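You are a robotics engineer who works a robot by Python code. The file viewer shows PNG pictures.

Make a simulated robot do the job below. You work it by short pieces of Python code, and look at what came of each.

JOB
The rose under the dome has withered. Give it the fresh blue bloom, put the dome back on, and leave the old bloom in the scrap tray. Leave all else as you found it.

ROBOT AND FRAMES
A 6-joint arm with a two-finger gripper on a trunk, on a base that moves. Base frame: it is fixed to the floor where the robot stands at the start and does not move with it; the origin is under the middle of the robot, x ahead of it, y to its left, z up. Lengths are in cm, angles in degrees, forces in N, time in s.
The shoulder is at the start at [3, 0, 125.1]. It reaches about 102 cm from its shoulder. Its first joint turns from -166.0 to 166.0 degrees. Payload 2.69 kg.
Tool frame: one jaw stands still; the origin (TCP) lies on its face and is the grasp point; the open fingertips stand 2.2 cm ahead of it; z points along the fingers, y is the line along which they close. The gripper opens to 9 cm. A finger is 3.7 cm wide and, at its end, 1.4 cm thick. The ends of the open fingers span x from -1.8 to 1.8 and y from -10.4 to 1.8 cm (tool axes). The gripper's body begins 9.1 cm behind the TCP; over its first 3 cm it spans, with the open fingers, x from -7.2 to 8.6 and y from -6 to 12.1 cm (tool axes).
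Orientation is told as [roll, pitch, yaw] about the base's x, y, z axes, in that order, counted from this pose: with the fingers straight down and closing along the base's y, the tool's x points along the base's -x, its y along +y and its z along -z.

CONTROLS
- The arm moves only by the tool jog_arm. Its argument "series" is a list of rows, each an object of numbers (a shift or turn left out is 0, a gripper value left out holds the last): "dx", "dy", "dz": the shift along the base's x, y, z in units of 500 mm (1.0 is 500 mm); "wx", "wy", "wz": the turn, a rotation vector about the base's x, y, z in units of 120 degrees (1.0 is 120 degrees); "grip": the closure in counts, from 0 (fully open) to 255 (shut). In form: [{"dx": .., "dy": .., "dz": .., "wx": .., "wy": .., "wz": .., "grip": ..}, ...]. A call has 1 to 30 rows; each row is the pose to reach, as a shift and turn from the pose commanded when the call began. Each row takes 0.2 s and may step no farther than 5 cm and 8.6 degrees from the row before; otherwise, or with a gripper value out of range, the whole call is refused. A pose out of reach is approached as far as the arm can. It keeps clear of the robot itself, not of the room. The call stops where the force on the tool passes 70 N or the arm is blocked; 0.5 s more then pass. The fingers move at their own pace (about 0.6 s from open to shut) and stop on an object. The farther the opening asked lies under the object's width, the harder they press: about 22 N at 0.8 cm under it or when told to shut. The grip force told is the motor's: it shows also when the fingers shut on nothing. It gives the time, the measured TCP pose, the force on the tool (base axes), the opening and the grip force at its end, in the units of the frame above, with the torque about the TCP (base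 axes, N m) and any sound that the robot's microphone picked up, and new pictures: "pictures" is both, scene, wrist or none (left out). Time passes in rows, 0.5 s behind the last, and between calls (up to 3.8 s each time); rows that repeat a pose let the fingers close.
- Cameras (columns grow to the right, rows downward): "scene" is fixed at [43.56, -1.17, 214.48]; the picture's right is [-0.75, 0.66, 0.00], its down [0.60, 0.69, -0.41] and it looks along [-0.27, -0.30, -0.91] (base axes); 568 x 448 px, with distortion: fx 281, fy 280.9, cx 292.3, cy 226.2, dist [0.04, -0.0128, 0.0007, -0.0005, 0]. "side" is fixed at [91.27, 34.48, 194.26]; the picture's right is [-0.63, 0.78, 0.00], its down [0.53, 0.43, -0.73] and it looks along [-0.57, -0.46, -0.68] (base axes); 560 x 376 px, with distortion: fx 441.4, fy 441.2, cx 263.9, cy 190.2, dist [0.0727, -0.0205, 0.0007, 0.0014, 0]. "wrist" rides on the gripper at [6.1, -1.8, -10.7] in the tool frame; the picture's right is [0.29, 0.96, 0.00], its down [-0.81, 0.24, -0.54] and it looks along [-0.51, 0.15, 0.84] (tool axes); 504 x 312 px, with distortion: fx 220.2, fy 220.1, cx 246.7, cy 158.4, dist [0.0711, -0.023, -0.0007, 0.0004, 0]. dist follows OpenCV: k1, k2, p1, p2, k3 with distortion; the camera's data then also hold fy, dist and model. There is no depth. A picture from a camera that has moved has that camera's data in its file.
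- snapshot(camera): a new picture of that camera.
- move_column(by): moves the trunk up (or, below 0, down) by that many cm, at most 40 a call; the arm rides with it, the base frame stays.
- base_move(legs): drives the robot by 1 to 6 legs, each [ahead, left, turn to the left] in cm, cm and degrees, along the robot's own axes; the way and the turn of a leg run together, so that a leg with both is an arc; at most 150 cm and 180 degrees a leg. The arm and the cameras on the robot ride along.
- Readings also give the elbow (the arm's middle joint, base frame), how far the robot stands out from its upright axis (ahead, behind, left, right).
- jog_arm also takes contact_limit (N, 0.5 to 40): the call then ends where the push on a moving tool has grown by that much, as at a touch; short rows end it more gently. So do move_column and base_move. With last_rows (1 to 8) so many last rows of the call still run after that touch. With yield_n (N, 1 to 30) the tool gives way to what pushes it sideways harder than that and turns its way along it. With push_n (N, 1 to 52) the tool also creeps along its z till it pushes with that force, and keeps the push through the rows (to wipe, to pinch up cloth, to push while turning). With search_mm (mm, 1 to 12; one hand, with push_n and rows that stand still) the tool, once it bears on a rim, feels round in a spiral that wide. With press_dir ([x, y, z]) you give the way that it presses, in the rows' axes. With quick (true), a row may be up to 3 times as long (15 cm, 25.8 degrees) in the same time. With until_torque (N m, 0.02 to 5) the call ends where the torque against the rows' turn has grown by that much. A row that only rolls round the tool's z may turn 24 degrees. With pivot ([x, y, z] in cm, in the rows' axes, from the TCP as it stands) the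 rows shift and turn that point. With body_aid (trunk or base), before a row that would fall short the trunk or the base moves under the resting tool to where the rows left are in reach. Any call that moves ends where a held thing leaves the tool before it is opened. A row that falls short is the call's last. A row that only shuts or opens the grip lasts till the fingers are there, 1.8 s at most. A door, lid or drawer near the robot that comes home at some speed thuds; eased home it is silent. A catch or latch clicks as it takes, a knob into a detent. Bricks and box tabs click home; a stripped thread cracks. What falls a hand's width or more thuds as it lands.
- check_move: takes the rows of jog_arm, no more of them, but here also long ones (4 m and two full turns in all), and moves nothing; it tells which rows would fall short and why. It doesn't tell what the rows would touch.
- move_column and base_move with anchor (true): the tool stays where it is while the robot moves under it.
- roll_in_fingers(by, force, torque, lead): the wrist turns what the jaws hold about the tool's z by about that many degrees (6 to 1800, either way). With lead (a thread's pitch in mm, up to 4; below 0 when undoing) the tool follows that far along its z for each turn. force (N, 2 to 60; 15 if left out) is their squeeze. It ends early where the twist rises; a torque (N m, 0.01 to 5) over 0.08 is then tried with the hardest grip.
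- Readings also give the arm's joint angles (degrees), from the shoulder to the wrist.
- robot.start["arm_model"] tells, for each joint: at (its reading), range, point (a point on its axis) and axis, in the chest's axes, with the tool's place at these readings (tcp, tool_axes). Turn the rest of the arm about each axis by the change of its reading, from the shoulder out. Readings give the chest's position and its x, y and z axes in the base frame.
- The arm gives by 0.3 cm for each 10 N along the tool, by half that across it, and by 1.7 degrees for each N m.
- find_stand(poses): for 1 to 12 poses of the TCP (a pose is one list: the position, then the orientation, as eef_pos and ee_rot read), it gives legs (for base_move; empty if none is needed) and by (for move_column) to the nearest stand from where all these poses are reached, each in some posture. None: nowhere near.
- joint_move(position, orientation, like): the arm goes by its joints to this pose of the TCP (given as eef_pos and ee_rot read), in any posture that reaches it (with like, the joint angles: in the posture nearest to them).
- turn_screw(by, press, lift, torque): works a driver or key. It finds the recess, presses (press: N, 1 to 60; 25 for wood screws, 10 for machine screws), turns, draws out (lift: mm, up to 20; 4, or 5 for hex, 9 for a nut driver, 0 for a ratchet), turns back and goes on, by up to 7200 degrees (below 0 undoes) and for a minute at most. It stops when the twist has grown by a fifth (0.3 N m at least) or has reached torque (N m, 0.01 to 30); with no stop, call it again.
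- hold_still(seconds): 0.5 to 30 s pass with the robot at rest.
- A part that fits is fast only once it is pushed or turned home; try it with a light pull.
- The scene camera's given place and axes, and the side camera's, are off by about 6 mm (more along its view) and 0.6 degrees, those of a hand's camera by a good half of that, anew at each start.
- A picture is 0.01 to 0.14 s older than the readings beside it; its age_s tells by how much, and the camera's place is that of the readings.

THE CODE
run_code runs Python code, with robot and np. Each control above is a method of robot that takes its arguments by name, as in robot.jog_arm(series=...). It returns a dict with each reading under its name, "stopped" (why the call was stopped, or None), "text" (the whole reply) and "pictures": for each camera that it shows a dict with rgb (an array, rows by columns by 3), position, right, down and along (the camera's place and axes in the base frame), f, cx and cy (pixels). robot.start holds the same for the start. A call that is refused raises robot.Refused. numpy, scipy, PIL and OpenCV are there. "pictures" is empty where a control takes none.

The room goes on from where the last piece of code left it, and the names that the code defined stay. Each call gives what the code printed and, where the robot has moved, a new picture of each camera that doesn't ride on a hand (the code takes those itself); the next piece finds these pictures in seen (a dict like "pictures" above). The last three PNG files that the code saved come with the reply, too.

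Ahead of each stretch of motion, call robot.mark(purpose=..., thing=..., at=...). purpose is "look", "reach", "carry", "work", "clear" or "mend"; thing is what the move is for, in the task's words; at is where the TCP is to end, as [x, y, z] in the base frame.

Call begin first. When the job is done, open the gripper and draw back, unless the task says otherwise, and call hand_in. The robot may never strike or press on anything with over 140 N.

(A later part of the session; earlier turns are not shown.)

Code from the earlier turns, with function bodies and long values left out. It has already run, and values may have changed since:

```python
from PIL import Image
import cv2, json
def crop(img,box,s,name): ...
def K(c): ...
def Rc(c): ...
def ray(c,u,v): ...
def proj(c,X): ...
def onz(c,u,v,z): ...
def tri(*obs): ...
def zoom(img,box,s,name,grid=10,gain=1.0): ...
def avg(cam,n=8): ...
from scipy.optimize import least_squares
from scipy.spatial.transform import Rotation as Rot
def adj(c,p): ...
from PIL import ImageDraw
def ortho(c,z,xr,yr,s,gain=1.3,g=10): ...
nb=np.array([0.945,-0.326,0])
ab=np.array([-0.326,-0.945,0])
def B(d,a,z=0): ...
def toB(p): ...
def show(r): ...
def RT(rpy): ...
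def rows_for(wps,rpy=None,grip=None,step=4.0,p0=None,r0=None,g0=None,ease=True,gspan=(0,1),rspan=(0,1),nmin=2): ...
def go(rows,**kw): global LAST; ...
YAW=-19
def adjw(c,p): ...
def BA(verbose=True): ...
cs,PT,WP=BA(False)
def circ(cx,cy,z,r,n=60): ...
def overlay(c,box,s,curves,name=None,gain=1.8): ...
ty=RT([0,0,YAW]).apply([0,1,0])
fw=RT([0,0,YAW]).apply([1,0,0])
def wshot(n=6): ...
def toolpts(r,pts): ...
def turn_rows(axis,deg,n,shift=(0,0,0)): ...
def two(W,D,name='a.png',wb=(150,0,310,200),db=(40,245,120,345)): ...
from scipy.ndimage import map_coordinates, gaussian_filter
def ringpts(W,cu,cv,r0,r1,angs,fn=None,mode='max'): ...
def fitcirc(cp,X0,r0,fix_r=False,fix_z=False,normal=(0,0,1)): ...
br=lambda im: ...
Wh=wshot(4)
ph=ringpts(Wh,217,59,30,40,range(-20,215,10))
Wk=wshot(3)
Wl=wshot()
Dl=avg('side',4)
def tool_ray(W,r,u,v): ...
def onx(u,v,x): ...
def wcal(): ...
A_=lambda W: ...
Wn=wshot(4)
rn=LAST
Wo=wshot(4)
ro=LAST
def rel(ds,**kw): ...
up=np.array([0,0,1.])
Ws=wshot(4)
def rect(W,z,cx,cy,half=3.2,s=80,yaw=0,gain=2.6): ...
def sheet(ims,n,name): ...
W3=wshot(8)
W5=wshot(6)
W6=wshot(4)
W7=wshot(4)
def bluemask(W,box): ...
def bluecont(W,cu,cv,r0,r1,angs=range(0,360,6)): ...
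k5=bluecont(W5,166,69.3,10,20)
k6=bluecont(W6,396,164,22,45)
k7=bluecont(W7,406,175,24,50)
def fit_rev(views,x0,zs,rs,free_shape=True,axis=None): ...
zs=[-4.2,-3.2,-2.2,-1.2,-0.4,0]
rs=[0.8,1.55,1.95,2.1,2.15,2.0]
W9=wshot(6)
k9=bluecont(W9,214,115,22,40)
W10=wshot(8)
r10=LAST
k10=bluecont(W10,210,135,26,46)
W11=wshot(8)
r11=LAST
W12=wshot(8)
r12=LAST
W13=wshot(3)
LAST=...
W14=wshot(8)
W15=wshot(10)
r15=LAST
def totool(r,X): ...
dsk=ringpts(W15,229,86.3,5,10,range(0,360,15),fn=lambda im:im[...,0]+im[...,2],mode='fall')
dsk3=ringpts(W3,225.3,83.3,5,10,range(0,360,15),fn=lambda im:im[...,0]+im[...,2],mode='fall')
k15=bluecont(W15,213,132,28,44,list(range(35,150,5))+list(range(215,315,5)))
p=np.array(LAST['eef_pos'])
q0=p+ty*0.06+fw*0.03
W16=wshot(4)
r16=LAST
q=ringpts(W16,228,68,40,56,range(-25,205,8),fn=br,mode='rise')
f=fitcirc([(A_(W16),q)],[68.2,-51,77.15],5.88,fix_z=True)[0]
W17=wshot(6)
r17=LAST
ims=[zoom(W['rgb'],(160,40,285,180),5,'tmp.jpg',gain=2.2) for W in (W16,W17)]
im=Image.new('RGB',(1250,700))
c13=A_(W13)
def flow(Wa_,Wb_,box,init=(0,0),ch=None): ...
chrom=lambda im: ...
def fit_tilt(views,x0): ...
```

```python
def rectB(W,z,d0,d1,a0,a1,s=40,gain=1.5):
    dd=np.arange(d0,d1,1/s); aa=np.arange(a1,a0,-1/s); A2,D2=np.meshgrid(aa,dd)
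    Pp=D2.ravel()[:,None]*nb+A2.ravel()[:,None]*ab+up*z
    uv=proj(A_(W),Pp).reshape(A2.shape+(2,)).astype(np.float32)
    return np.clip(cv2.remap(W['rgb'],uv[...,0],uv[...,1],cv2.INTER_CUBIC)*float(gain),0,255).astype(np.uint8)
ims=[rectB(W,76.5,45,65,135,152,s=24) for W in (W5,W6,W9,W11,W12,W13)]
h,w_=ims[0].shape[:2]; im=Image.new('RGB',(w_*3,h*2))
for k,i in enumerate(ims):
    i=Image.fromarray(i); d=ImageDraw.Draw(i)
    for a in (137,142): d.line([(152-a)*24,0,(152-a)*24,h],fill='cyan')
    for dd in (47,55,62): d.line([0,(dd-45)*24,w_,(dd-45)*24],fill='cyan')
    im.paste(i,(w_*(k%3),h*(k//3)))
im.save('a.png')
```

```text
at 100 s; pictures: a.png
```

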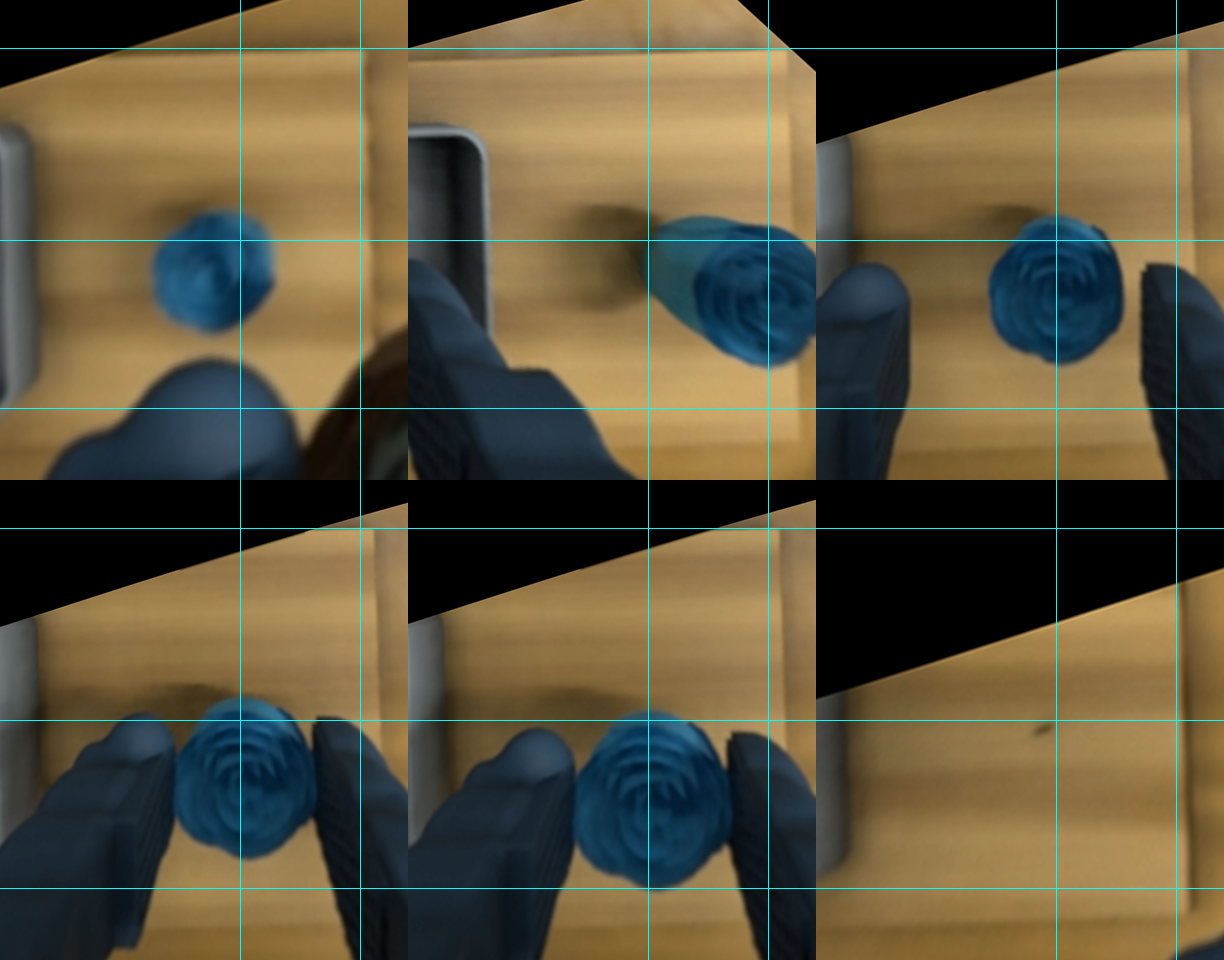

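```python
# tool pose from the picture's own camera pose
Rt0=RT(robot.start['ee_rot']).as_matrix(); w0=robot.start['pictures']['wrist']
M_R=Rt0.T@Rc(w0).T; M_p=Rt0.T@(w0['position']-np.array(robot.start['eef_pos'])); print(M_p)
def tpose(W):
    Rt=Rc(W).T@M_R.T; return W['position']-Rt@M_p, Rt
def intool(W,X):
    p,Rt=tpose(W); return (Rt.T@(np.array(X,float)-p)).round(2)
for nm,W,r_ in (('n',Wn,rn),('o',Wo,ro),('s',Ws,rs if isinstance(rs,dict) else None),('10',W10,r10),('11',W11,r11),('12',W12,r12),('15',W15,r15),('16',W16,r16),('17',W17,r17)):
    p,Rt=tpose(W); print(nm,p.round(2),Rot.from_matrix(Rt).as_euler('xyz',degrees=True).round(2),r_['eef_pos'] if r_ else None)
prof=[0.51,1.39,1.9,1.98,2.0,2.11]
def fit_in(W,k,dz):
    p,Rt=tpose(W); c=A_(W); o=Rt.T@(c['position']-p); D=np.array([Rt.T@ray(c,u,v) for u,v in k])
    zz=np.linspace(-4.2,0,25); rr=np.interp(zz,zs,prof); t=(zz[None,:]+dz-o[2])/D[:,2:3]
    s=least_squares(lambda q:(np.hypot(o[0]+t*D[:,0:1]-q[0],o[1]+t*D[:,1:2]-q[1])-q[2]*rr[None,:]).min(1),[0,-2.2,1]); return s.x.round(2)
print('W10',fit_in(W10,k10,-0.75),'shifted',fit_in(W15,k10+[4.65,0.75],-0.75),'W15 arcs',fit_in(W15,k15,-0.75))
# old bloom, seated, against its base
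kn_=ringpts(Wn,203,142,34,48,range(130,345,6),fn=br,mode='rise')
print('old',fit_in(Wn,kn_,0.6),'base',intool(Wn,fitcirc([(A_(Wn),ringpts(Wn,222.5,73,46,60,range(-25,205,8),fn=br,mode='rise'))],[68.2,-51,77.15],5.88,fix_z=True)[0][:3]))
for W in (W15,W16,W17):
    q=ringpts(W,229,60 if W is W15 else 69,33 if W is W15 else 40,48 if W is W15 else 56,range(-25,205,8),fn=br,mode='rise'); f=fitcirc([(A_(W),q)],[68.2,-51,77.15],5.88,fix_z=True)[0]; print('base',f,intool(W,f[:3]),intool(W,[f[0],f[1],88.9]))
print('disc',intool(W15,[68.093,-51.168,87.6]))
# board edge
def edge_along(W,z,dr=(50,60)):
    out=[]
    for dd in np.linspace(*dr,30):
        aa=np.arange(135.3,137.8,0.02); uv=proj(A_(W),dd*nb+aa[:,None]*ab+up*z)
        if uv[:,1].min()<4: continue
        pr=map_coordinates(W['rgb'].astype(float).sum(2),[uv[:,1],uv[:,0]],order=3); out.append((dd,aa[np.argmax(np.gradient(pr))]))
    out=np.array(out); return np.polyval(np.polyfit(out[:,0],out[:,1],1),55.2).round(2)
for z in (76.5,76.8,77): print(z,[edge_along(W,z,dr) for W,dr in ((W5,(48,58)),(W6,(47.5,52.5)),(W9,(48,55)),(W10,(48,54)),(W11,(48,54)),(W12,(48,54)),(W13,(50,60)))])
print([ (tpose(W)[0]@ab).round(2) for W in (W9,W10,W11,W12)],[ (tpose(W)[0]@nb).round(2) for W in (W9,W10,W11,W12)])
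```

```text
[-6.04       -1.81153164 10.58317784]
n [ 68.79 -48.78  91.87] [  0.38  -0.03 -18.92] [68.84, -48.87, 91.58]
o [ 68.83 -48.88  91.73] [  0.56   0.05 -18.92] [68.84, -48.9, 91.63]
s [ 68.85 -48.71  92.66] [  0.29  -0.16 -18.99] None
10 [   6.63 -149.59   82.18] [  0.15  -0.16 -18.9 ] [6.77, -149.75, 81.92]
11 [   6.53 -149.81   82.17] [  0.14  -0.27 -18.97] [6.61, -150.0, 81.9]
12 [   6.48 -149.8    83.95] [  0.05  -0.36 -18.98] [6.6, -149.9, 83.77]
15 [ 68.64 -49.26 101.09] [  0.24  -0.06 -18.75] [68.85, -49.21, 100.9]
16 [ 68.81 -49.05  95.39] [  0.17  -0.02 -18.84] [68.88, -49.11, 95.23]
17 [ 68.88 -49.1   94.42] [  0.18  -0.04 -18.82] [69.04, -49.19, 94.28]
W10 [-0.08 -2.56  0.99] shifted [-0.11 -2.28  0.99] W15 arcs [-0.11 -2.27  0.98]
old [-0.   -2.64  1.02] base [  0.13  -2.78 -14.7 ]
base [ 68.066 -51.208  77.15    5.842] [  0.06  -2.13 -23.93] [  0.07  -2.08 -12.18]
base [ 68.17  -51.086  77.15    5.866] [  0.04  -2.19 -18.24] [ 0.05 -2.16 -6.49]
base [ 68.11  -51.123  77.15    5.842] [ -0.09  -2.21 -17.26] [-0.08 -2.18 -5.51]
disc [  0.08  -2.04 -13.48]
76.5 [np.float64(136.6), np.float64(136.17), np.float64(136.26), np.float64(136.22), np.float64(136.17), np.float64(136.3), np.float64(136.72)]
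76.8 [np.float64(136.57), np.float64(136.76), np.float64(136.34), np.float64(136.32), np.float64(136.27), np.float64(136.39), np.float64(136.6)]
77 [np.float64(136.54), np.float64(137.12), np.float64(136.39), np.float64(136.38), np.float64(136.34), np.float64(136.45), np.float64(136.52)]
[np.float64(139.31), np.float64(139.2), np.float64(139.44), np.float64(139.45)] [np.float64(55.05), np.float64(55.03), np.float64(55.01), np.float64(54.96)]
at 100 s; pictures: none, as the robot has not moved
```

```python
sh=ty*0.18-fw*0.11
r=go(rel([up*0.15+sh*0.5,up*0.1+sh]+[sh-up*z for z in np.arange(0.1,1.7,0.2)]),contact_limit=4)
W18=wshot(6); r18=LAST
q=ringpts(W18,228,69,42,58,range(-25,205,8),fn=br,mode='rise'); f=fitcirc([(A_(W18),q)],[68.2,-51,77.15],5.88,fix_z=True)[0]; print('base',f,intool(W18,[f[0],f[1],88.9]),tpose(W18)[0])
ims=[zoom(W['rgb'],(160,40,285,180),5,'tmp.jpg',gain=2.2) for W in (W17,W18)]
im=Image.new('RGB',(1250,700));[im.paste(i,(625*k,0)) for k,i in enumerate(ims)];im.save('a.png')
```

```text
{'stopped': "stopped in row 10: the force on the tool changed by as much as was asked; the commanded pose now lies on the row's line, as far along as the tool got", 'time_s': 103.0, 'eef_pos': [68.78, -48.93, 93.27], 'ee_rot': [0.1, 0.1, -18.9], 'ft_force': [-2.1, 1.5, 2.6], 'torque': [-0.02, 0.04, -0.03], 'opening': 4.19, 'grasp_force': 13.3, 'joint angles': [14.5, 59.3, 0.0, 78.5, 0.1, 42.1, 4.2], 'robot x, y, heading': [2.51, -32.47, -0.2]}
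  > joints allow a turn about the tool's z of: [160.0, -170.0]
  > heard: snap
  > stopped in row 10: the force on the tool changed by as much as was asked; the commanded pose now lies on the row's line, as far along as the tool got
base [ 68.069 -51.121  77.15    5.88 ] [ 0.16 -2.36 -4.51] [ 68.68472205 -48.8441356   93.41627965]
at 103 s; pictures: scene, side, a.png
```

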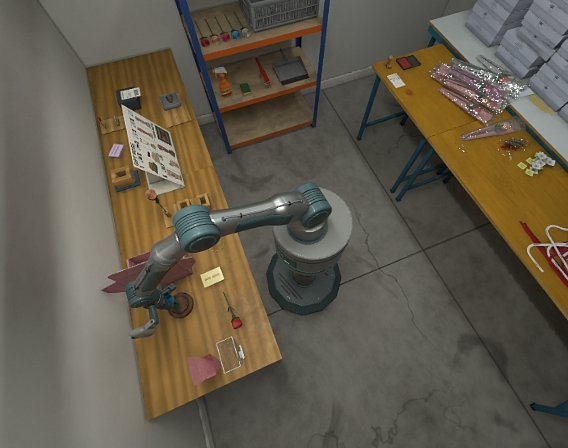

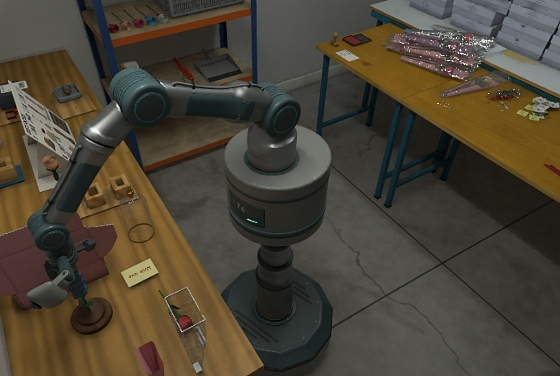

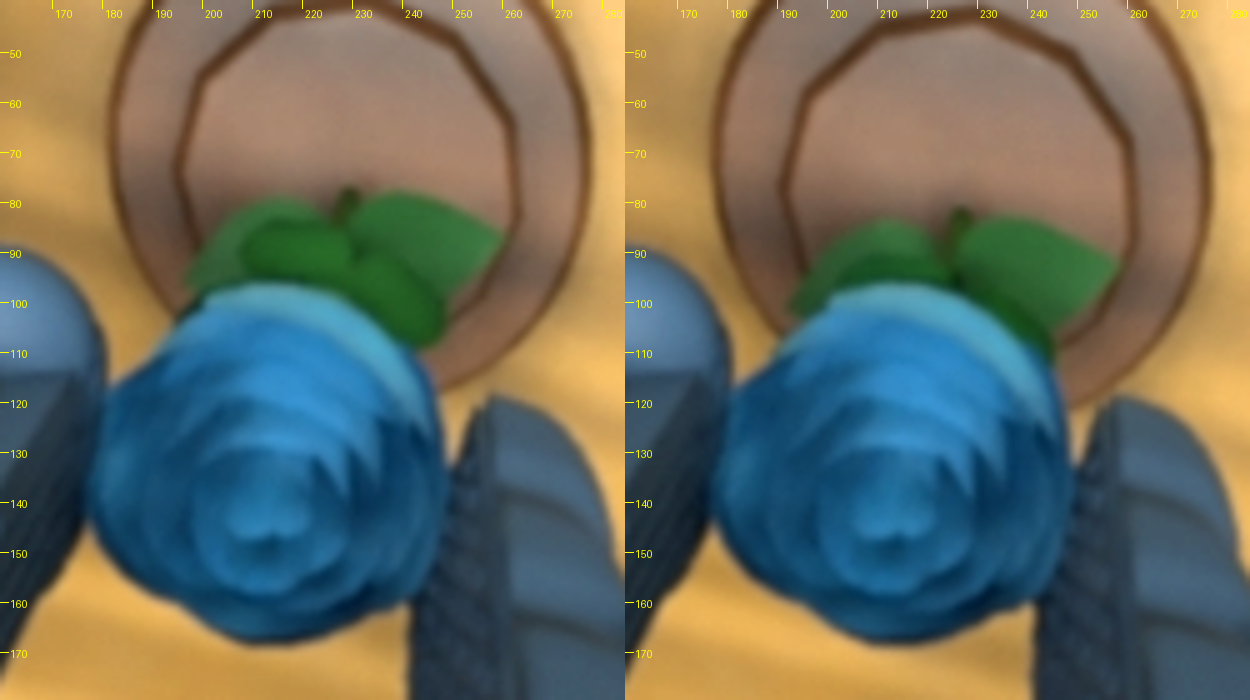

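```python
sh=fw*0.06
r=go(rel([sh*0.5-up*0.08]+[sh-up*0.16]*4))
W19=wshot(3); z_press=tpose(W19)[0][2]
r=go(rel([up*0.1,up*0.2]+[up*0.27]*5))
W20=wshot(4); print(z_press,tpose(W20)[0])
ims=[zoom(W['rgb'],(160,40,285,180),5,'tmp.jpg',gain=2.2) for W in (W19,W20)]
im=Image.new('RGB',(1250,700));[im.paste(i,(625*k,0)) for k,i in enumerate(ims)];im.save('a.png')
```

```text
{'stopped': None, 'time_s': 104.0, 'eef_pos': [68.78, -48.93, 93.27], 'ee_rot': [0.1, 0.2, -19.0], 'ft_force': [-2.4, 1.1, 3.8], 'torque': [-0.01, 0.08, -0.07], 'opening': 4.19, 'grasp_force': 13.1, 'joint angles': [14.5, 59.4, 0.0, 78.4, 0.1, 42.1, 4.2], 'robot x, y, heading': [2.51, -32.47, -0.2]}
  > mean force: [-2.41, 0.72, 3.8]
  > joints allow a turn about the tool's z of: [160.0, -170.0]
{'stopped': None, 'time_s': 105.5, 'eef_pos': [68.88, -48.98, 93.22], 'ee_rot': [0.2, 0.0, -18.9], 'ft_force': [-1.3, 0.7, -1.5], 'torque': [0.06, 0.01, -0.01], 'opening': 4.19, 'grasp_force': 12.8, 'joint angles': [14.6, 59.3, 0.0, 78.4, 0.3, 42.1, 4.0], 'robot x, y, heading': [2.51, -32.47, -0.2]}
  > mean force: [-1.82, 0.36, -1.07]
  > joints allow a turn about the tool's z of: [160.0, -170.0]
93.41984108390001 [ 68.79351515 -48.95872456  93.40282647]
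at 106 s; pictures: scene, side, a.png
```

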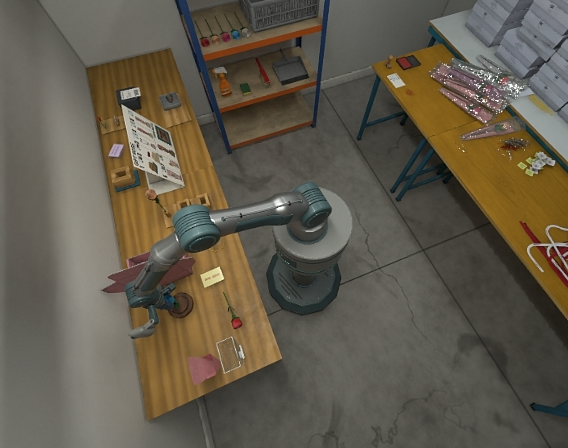

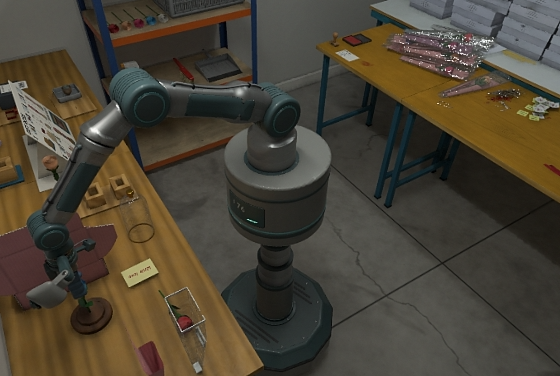

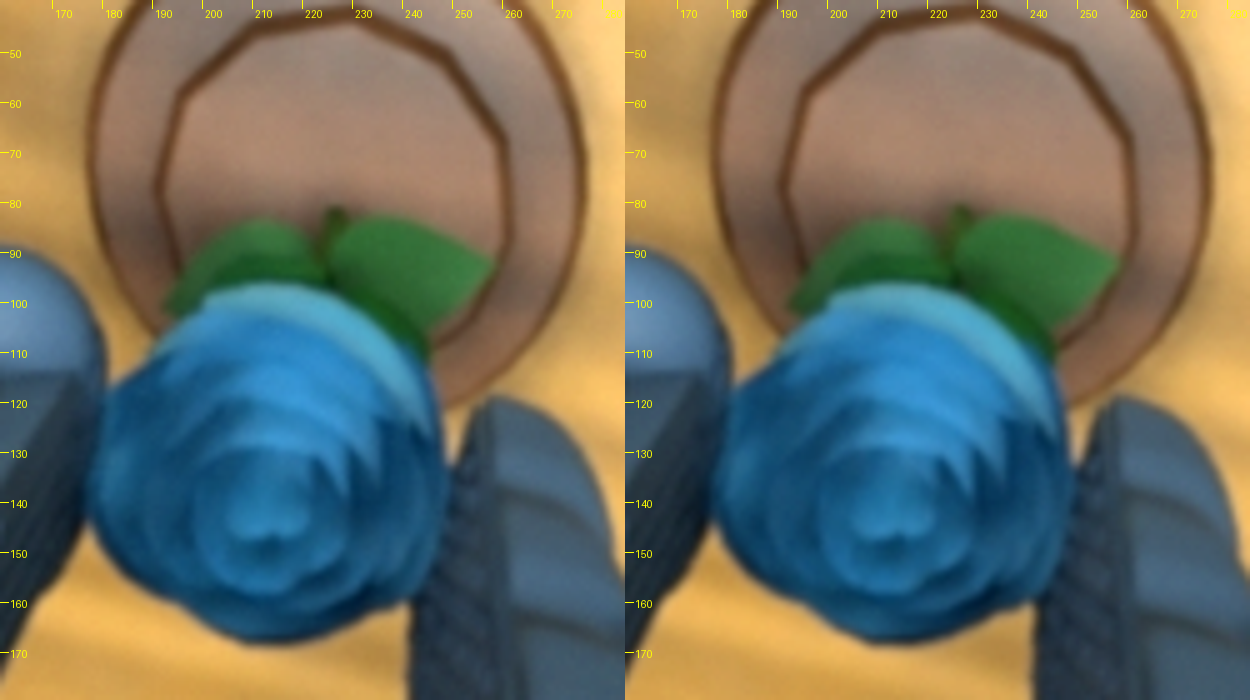

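```python
robot.mark(purpose='clear',thing='fresh blue bloom',at=[69.0,-48.6,98.0])
r=go(rel([-up*0.06-fw*0.1],grip=135)+rel([-up*0.06-fw*0.1+ty*0.1,-fw*0.1+ty*0.35],grip=105))
W21=wshot(3)
p=np.array(LAST['eef_pos'])
r=go(rows_for([p+ty*0.1+up*2.0,p-fw*1.5+up*5.2,B(70,24.0,100.5)],[0,0,YAW],step=3.0))
W22=wshot(8); r22=LAST; D22=avg('side',6)
ims=[zoom(W['rgb'],(165,85,255,215),6,'tmp.jpg',gain=2.0) for W in (Wl,W22)]
im=Image.new('RGB',(1080,780));[im.paste(i,(540*k,0)) for k,i in enumerate(ims)];im.save('a.png')
ims=[zoom(D['rgb'],(60,270,120,340),10,'tmp.jpg',gain=2.2) for D in (Dl,D22)]
im=Image.new('RGB',(1200,700));[im.paste(i,(600*k,0)) for k,i in enumerate(ims)];im.save('b.png')
pk=ringpts(W14,148.5,52,22,36,range(0,360,10))
print('ring',fitcirc([(A_(W14),pk)],[38,-65.7,76],4.44,fix_r=True))
pj=ringpts(Wk,217,59,30,42,range(-20,215,10)); print('ring at park',fitcirc([(A_(Wk),pj)],[38,-65.7,76],4.44,fix_r=True),fitcirc([(A_(Wk),pj),(A_(W14),pk)],[38,-65.7,76],4.44))
```

```text
{'stopped': None, 'time_s': 106.4, 'eef_pos': [68.91, -48.5, 93.18], 'ee_rot': [0.2, 0.1, -18.9], 'ft_force': [-0.1, 0.1, 0.3], 'torque': [-0.01, -0.02, 0.0], 'opening': 5.3, 'grasp_force': 0.0, 'joint angles': [14.3, 59.2, 0.0, 78.6, 0.3, 42.2, 4.3], 'robot x, y, heading': [2.51, -32.47, -0.2]}
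  > joints allow a turn about the tool's z of: [160.0, -170.0]
{'stopped': None, 'time_s': 108.4, 'eef_pos': [58.32, -45.61, 100.62], 'ee_rot': [-0.2, -0.1, -18.9], 'ft_force': [-0.7, -0.3, -0.1], 'torque': [0.0, 0.0, 0.03], 'opening': 5.3, 'grasp_force': 0.0, 'joint angles': [13.7, 40.7, 0.0, 104.7, -0.3, 34.4, 5.3], 'robot x, y, heading': [2.51, -32.47, -0.2]}
  > joints allow a turn about the tool's z of: [160.0, -170.0]
ring (array([ 37.782, -66.228,  76.154,   4.44 ]), np.float64(0.08))
ring at park (array([ 37.725, -66.207,  76.051,   4.44 ]), np.float64(0.07)) (array([ 37.744, -66.211,  76.194,   4.44 ]), np.float64(0.15))
at 108 s; pictures: scene, side, a.png, b.png
```

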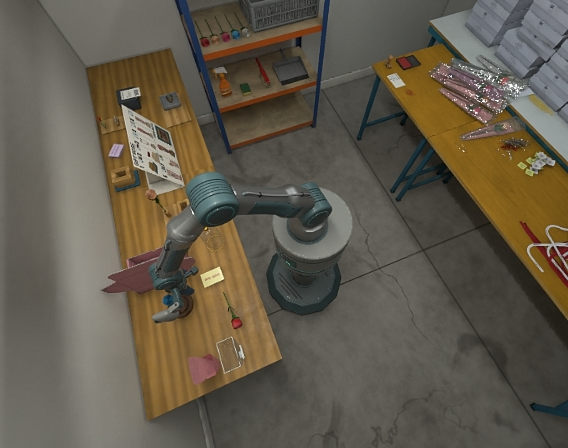

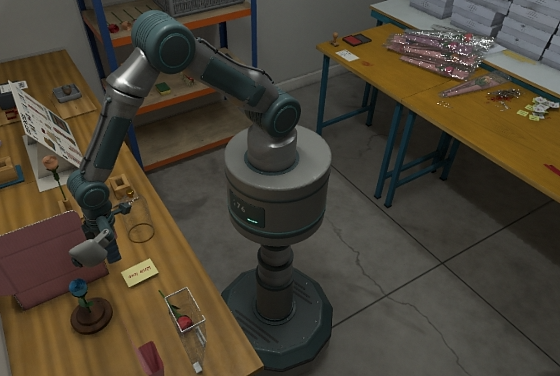

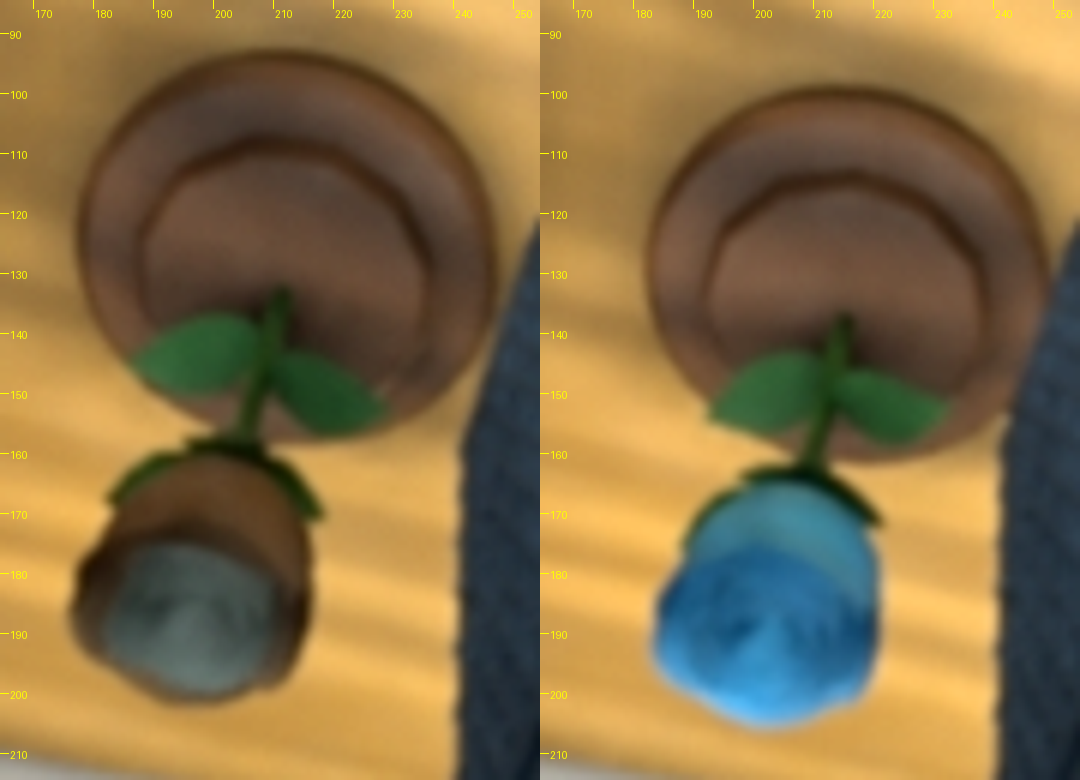

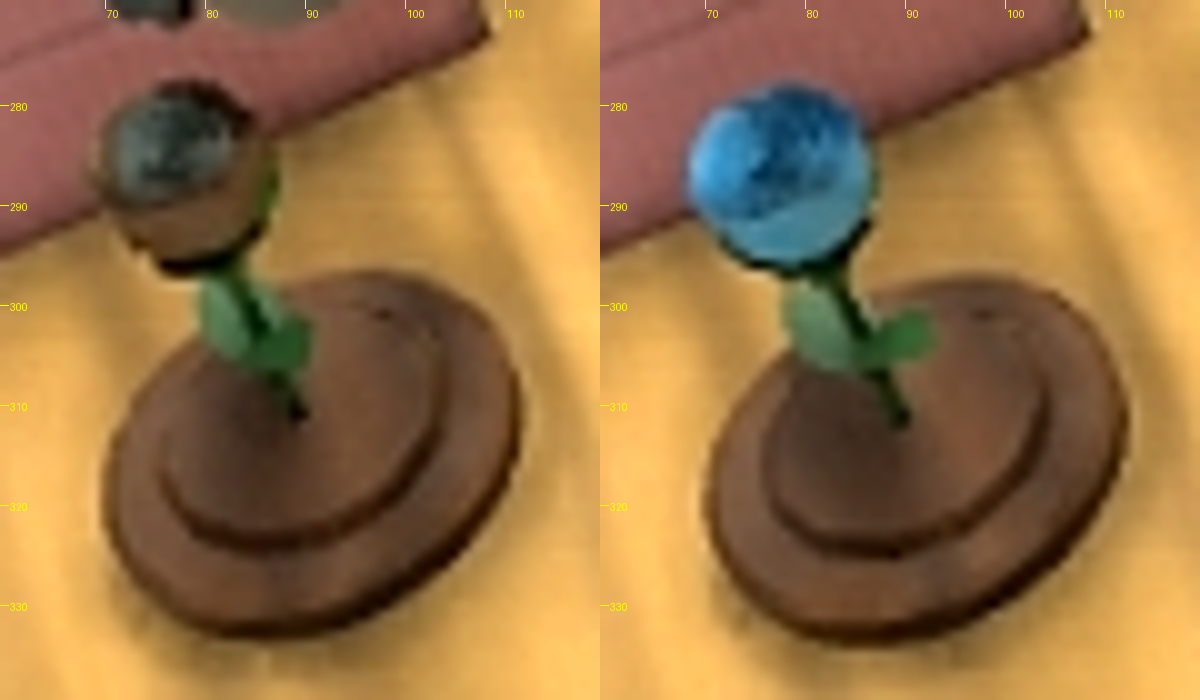

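```python
gp=np.array([38.28,-64.84,96.2])
robot.mark(purpose='reach',thing='dome',at=[float(x) for x in gp])
RPY_G=[7.6,0,-19]
rows=rows_for([B(61,28.5,103),B(57.5,41,103),gp+ty*0.35+up*4.0],RPY_G,grip=135,g0=105,step=3.5)
r=go(rows)
W23=wshot(6); r23=LAST
p23=ringpts(W23,217,52,25,38,range(-20,215,10)); f=fitcirc([(A_(W23),p23)],[38,-65.7,76.1],4.44,fix_z=True)[0]; print(f,intool(W23,[f[0],f[1],96.2]), 'at release',intool(Wk,[37.725,-66.207,96.2]))
overlay(A_(W23),(150,0,310,200),4,[(circ(f[0],f[1],96.1,1.13),'red')],'a.png')
```

```text
{'stopped': None, 'time_s': 111.9, 'eef_pos': [38.47, -64.59, 100.1], 'ee_rot': [7.8, 0.2, -19.0], 'ft_force': [0.2, -0.4, 0.6], 'torque': [0.03, -0.01, -0.01], 'opening': 4.28, 'grasp_force': 0.1, 'joint angles': [47.7, 35.8, 0.0, 117.8, 13.3, 30.9, -40.3], 'robot x, y, heading': [2.51, -32.47, -0.2]}
  > joints allow a turn about the tool's z of: [210.0, -130.0]
[ 37.747 -66.094  76.1     4.416] [-0.08 -2.29 -3.76] at release [-0.   -1.27  0.16]
at 112 s; pictures: scene, side, a.png
```

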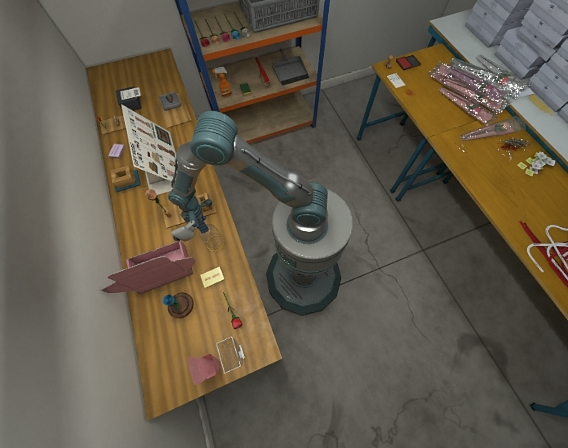

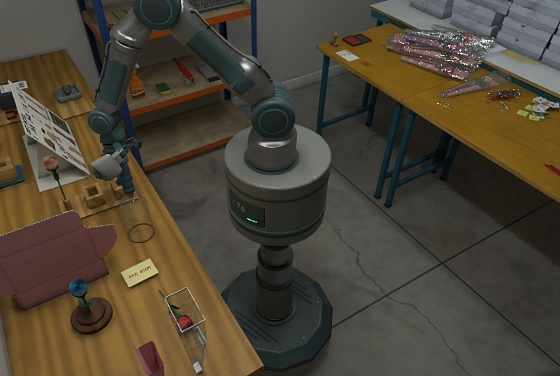

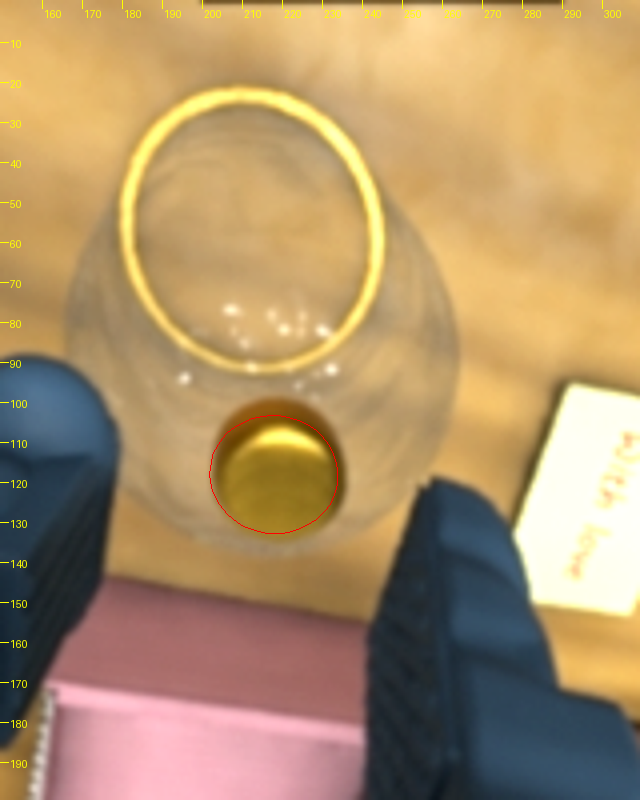

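```python
p=np.array(LAST['eef_pos'])
r=go(rows_for([p-up*2.0-ty*0.1-fw*0.05,p-up*3.85-ty*0.32-fw*0.08],None,step=1.0),contact_limit=3)
W24=wshot(3)
r=go([{'grip':170},{'grip':255},{'grip':255}])
W25=wshot(3)
if r['grasp_force']>15 and r['opening']>1.7:
    robot.mark(purpose='carry',thing='dome',at=[68.6,-49.8,98.3])
    r=go(rel([up*z for z in (0.4,1.2,2.2,3.0)]))
W26=wshot(6); r26=LAST
p26=ringpts(W26,217,59,30,42,range(-20,215,10)); f=fitcirc([(A_(W26),p26)],[38,-65.7,79.1],4.44,fix_r=True)[0]; print(f,tpose(W26)[0],intool(W26,f[:3]),'before',intool(Wh,fitcirc([(A_(Wh),ph)],[68.2,-51,96],4.44,fix_r=True)[0][:3]))
ims=[zoom(W['rgb'],(165,10,275,180),4,'tmp.jpg',gain=1.8) for W in (W24,W25,W26)]
im=Image.new('RGB',(1320,680));[im.paste(i,(440*k,0)) for k,i in enumerate(ims)];im.save('a.png')
```

```text
{'stopped': None, 'time_s': 114.0, 'eef_pos': [38.28, -64.84, 96.3], 'ee_rot': [7.8, 0.2, -19.1], 'ft_force': [0.0, -0.3, 0.3], 'torque': [0.01, -0.03, -0.03], 'opening': 4.28, 'grasp_force': 0.1, 'joint angles': [48.2, 40.6, 0.0, 117.2, 15.2, 26.7, -42.9], 'robot x, y, heading': [2.51, -32.47, -0.2]}
  > joints allow a turn about the tool's z of: [210.0, -130.0]
{'stopped': None, 'time_s': 115.5, 'eef_pos': [38.16, -64.85, 96.29], 'ee_rot': [7.8, 0.1, -19.1], 'ft_force': [0.3, 0.8, 0.2], 'torque': [0.03, -0.03, 0.01], 'opening': 2.04, 'grasp_force': 21.4, 'joint angles': [48.2, 40.6, 0.0, 117.4, 15.4, 26.5, -43.2], 'robot x, y, heading': [2.51, -32.47, -0.2]}
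  > mean force: [0.0, 0.01, 0.1]
  > joints allow a turn about the tool's z of: [210.0, -130.0]
{'stopped': None, 'time_s': 116.7, 'eef_pos': [38.2, -64.62, 99.3], 'ee_rot': [7.8, 0.1, -19.1], 'ft_force': [-0.4, -0.5, -1.4], 'torque': [0.02, -0.02, -0.01], 'opening': 2.04, 'grasp_force': 21.4, 'joint angles': [48.1, 36.7, 0.0, 117.9, 13.8, 29.8, -41.3], 'robot x, y, heading': [2.51, -32.47, -0.2]}
  > joints allow a turn about the tool's z of: [210.0, -130.0]
[ 37.748 -65.926  79.185   4.44 ] [ 38.09246105 -64.71448316  99.412064  ] [  0.05  -4.02 -19.86] before [ -0.55  -3.97 -19.86]
at 117 s; pictures: scene, side, a.png
```

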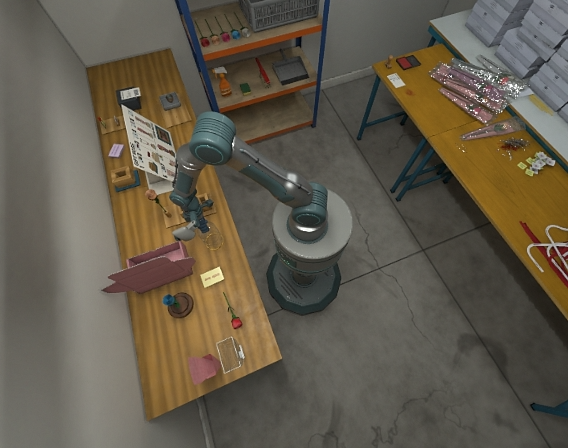

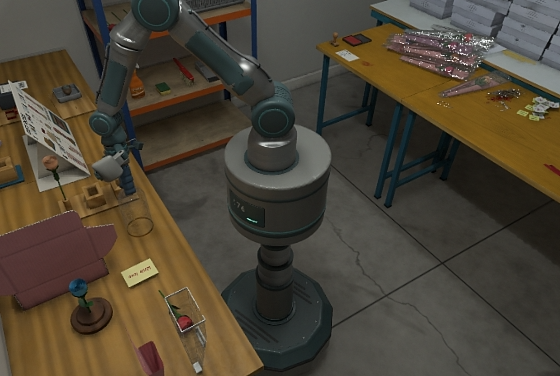

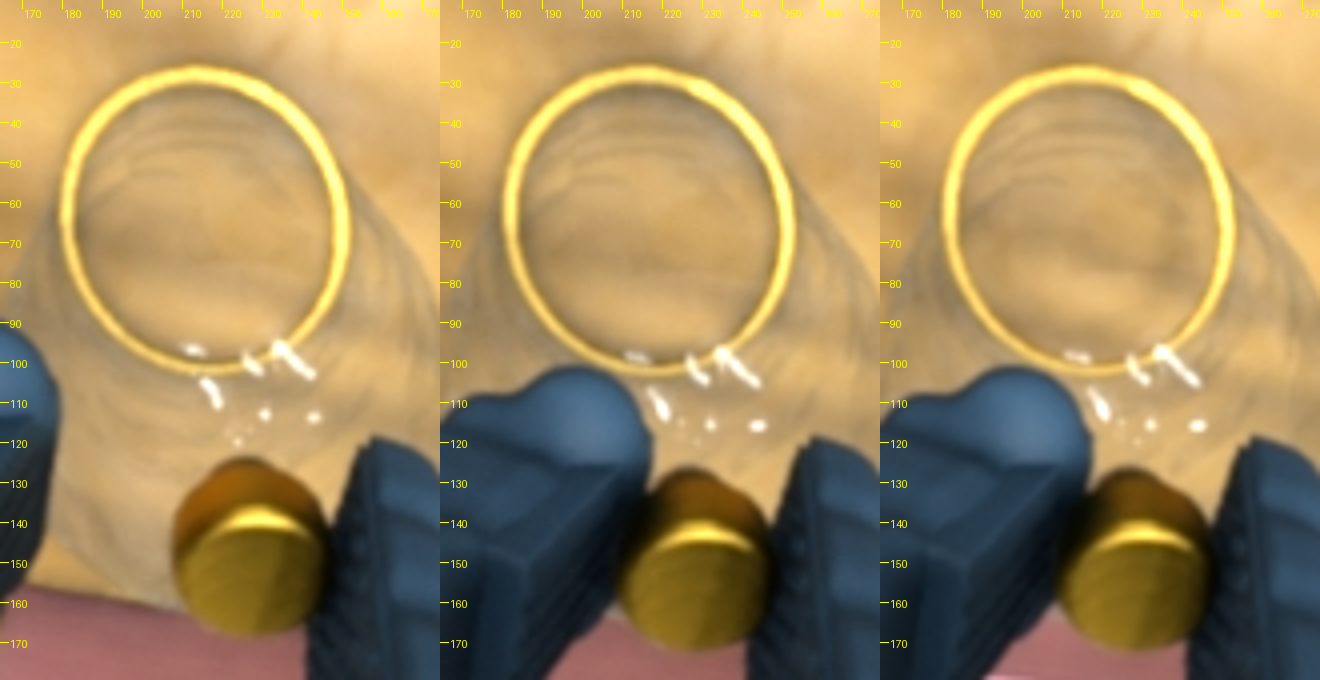

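```python
tg=np.array([68.5,-49.97,115.6])
rows=rows_for([B(56.5,40,106.5),B(61,28,113),B(72,24.8,116),tg],RPY_G,step=3.2)
print(robot.check_move(series=rows)['text'])
r=go(rows)
W27=wshot(8); r27=LAST; D27=avg('side',4)
p27=ringpts(W27,217,64,30,42,range(-20,215,10)); fr=fitcirc([(A_(W27),p27)],[68,-51,95.5],4.44,fix_r=True)[0]; print('ring',fr,tpose(W27)[0],intool(W27,fr[:3]))
bxy=(68.08,-51.14)
overlay(A_(W27),(160,0,290,130),7,[(circ(*bxy,77.15,5.86),'white'),(circ(*bxy,92.1,2.05),'red'),(circ(*bxy,fr[2],4.44),'cyan')],'a.png',gain=1.5)
```

```text
every row is in reach
{'stopped': None, 'time_s': 120.5, 'eef_pos': [68.62, -50.16, 115.77], 'ee_rot': [7.5, 0.0, -19.2], 'ft_force': [0.6, -1.1, -1.5], 'torque': [0.01, 0.0, -0.03], 'opening': 2.04, 'grasp_force': 21.4, 'joint angles': [18.4, 41.0, 0.0, 75.9, 8.4, 63.0, -3.2], 'robot x, y, heading': [2.51, -32.47, -0.2]}
  > joints allow a turn about the tool's z of: [170.0, -170.0]
ring [ 68.129 -51.606  95.636   4.44 ] [ 68.50982686 -50.25113069 115.78151088] [  0.06  -4.03 -19.79]
at 121 s; pictures: scene, side, a.png
```

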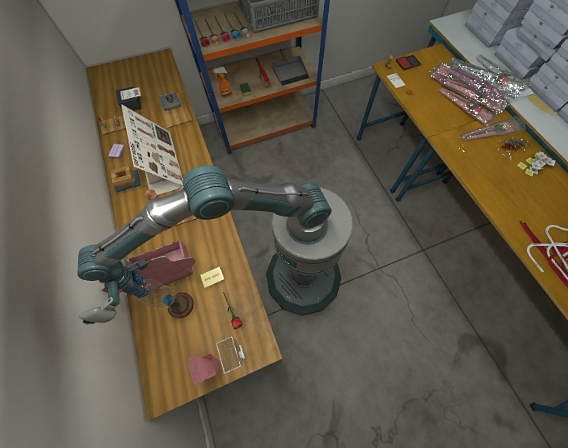

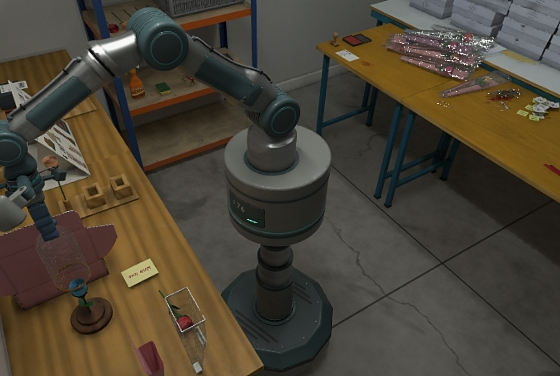

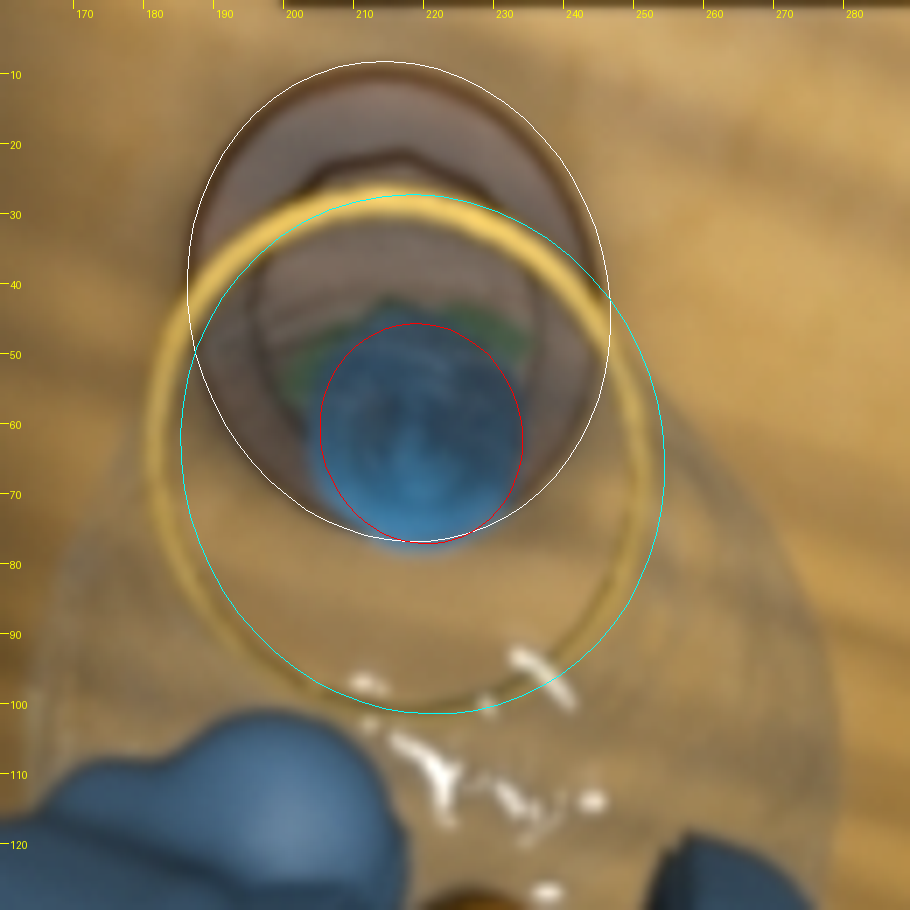

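```python
p=np.array(LAST['eef_pos']); sh=np.array([-0.03,0.38,0])
r=go(rows_for([p+sh-up*2.0,p+sh-up*15.3],None,step=1.5),contact_limit=2.5)
W28=wshot(8); r28=LAST
p28=ringpts(W28,217,64,30,42,range(-20,215,10)); fr=fitcirc([(A_(W28),p28)],[68,-51,80.5],4.44,fix_r=True)[0]; print('ring',fr,tpose(W28)[0],intool(W28,fr[:3]))
q=ringpts(W28,216,62,38,50,range(0,185,6),fn=br,mode='rise'); fb=fitcirc([(A_(W28),q)],[68.1,-51.2,77.15],5.86,fix_z=True)[0]; print('base',fb)
overlay(A_(W28),(160,0,290,130),7,[(circ(fb[0],fb[1],77.15,fb[3]),'white'),(circ(fb[0],fb[1],78.8,3.95),'red'),(circ(fb[0],fb[1],fr[2],4.44),'cyan')],'a.png',gain=1.5)
```

```text
{'stopped': None, 'time_s': 127.2, 'eef_pos': [68.52, -49.65, 100.48], 'ee_rot': [7.5, -0.1, -19.1], 'ft_force': [-0.2, -0.1, -1.7], 'torque': [0.02, -0.04, -0.02], 'opening': 2.04, 'grasp_force': 22.1, 'joint angles': [18.0, 52.0, 0.0, 80.8, 10.3, 47.2, -5.9], 'robot x, y, heading': [2.51, -32.47, -0.2]}
  > joints allow a turn about the tool's z of: [170.0, -160.0]
ring [ 67.95 -50.98  80.43   4.44] [ 68.29987543 -49.61527323 100.54979768] [  0.07  -4.03 -19.76]
base [ 68.046 -51.152  77.15    5.829]
at 127 s; pictures: scene, side, a.png
```

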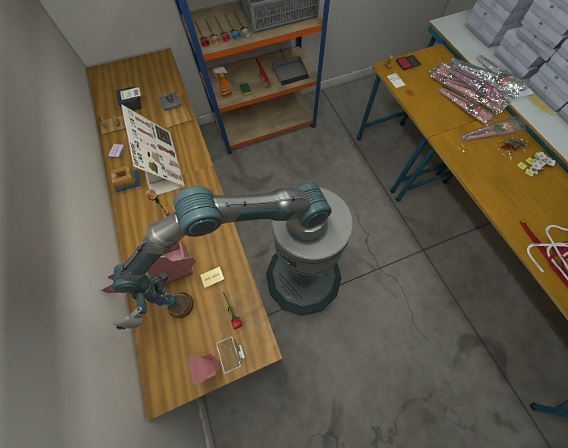

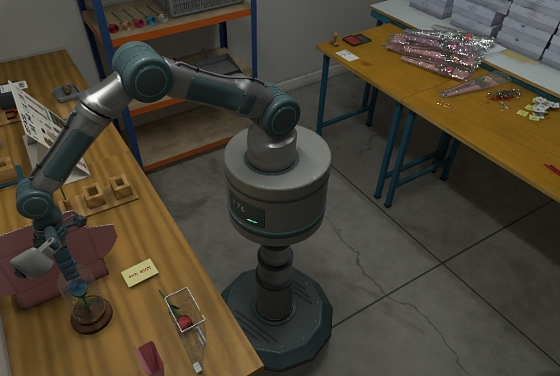

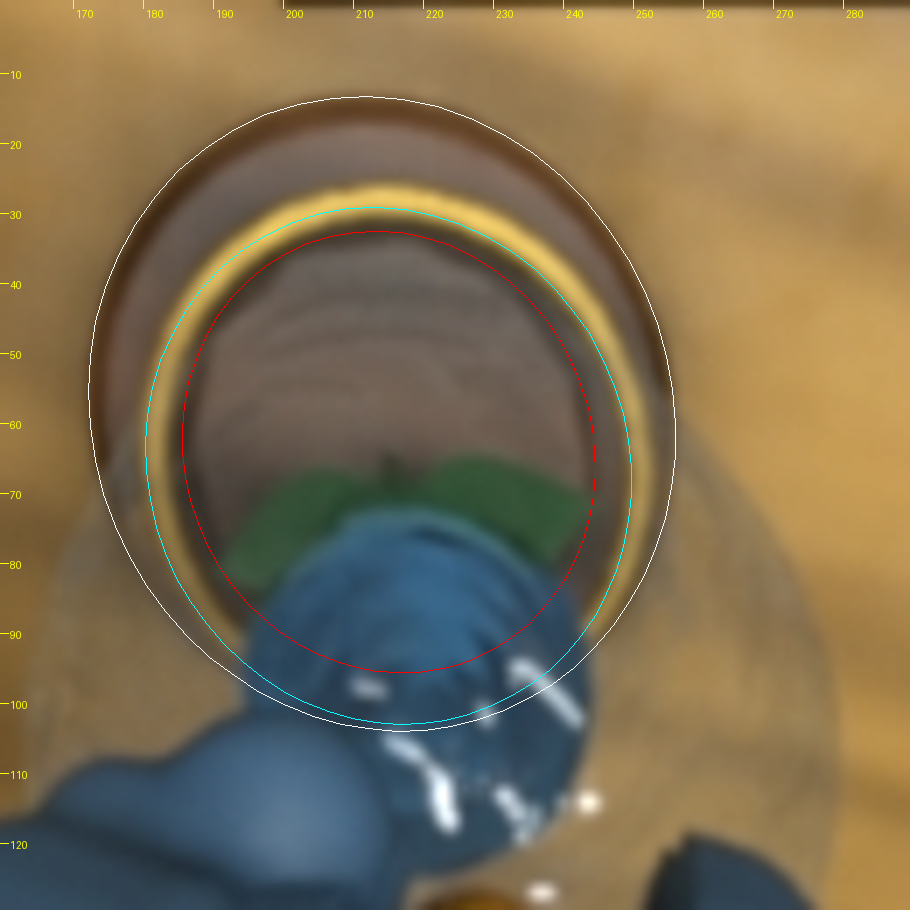

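```python
sh=np.array([0.07,-0.16,0])
r=go(rel([sh*0.6-up*0.3]+[sh-up*z for z in np.arange(0.6,3.2,0.28)]),contact_limit=3)
W29=wshot(8); r29=LAST
p29=ringpts(W29,217,64,30,42,range(-20,215,10)); fr=fitcirc([(A_(W29),p29)],[68,-51,78.2],4.44,fix_r=True)[0]; print('ring',fr,tpose(W29)[0],intool(W29,fr[:3]))
q=ringpts(W29,216,64,39,53,range(0,185,6),fn=br,mode='rise'); fb=fitcirc([(A_(W29),q)],[68.1,-51.2,77.15],5.86,fix_z=True)[0]; print('base',fb)
D29=avg('side',5); two(W29,D29)
```

```text
{'stopped': "stopped in row 10: the force on the tool changed by as much as was asked; the commanded pose now lies on the row's line, as far along as the tool got", 'time_s': 129.8, 'eef_pos': [68.54, -49.88, 98.15], 'ee_rot': [7.5, -0.1, -19.2], 'ft_force': [0.0, 0.1, -2.0], 'torque': [0.03, -0.03, 0.0], 'opening': 2.04, 'grasp_force': 22.0, 'joint angles': [18.2, 54.5, 0.0, 80.1, 10.6, 45.5, -6.5], 'robot x, y, heading': [2.51, -32.47, -0.2]}
  > joints allow a turn about the tool's z of: [170.0, -160.0]
  > stopped in row 10: the force on the tool changed by as much as was asked; the commanded pose now lies on the row's line, as far along as the tool got
ring [ 68.048 -51.303  78.157   4.44 ] [ 68.39991322 -49.92976929  98.25733055] [  0.07  -4.01 -19.75]
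base [ 67.991 -51.179  77.15    5.837]
at 130 s; pictures: scene, side, a.png
```

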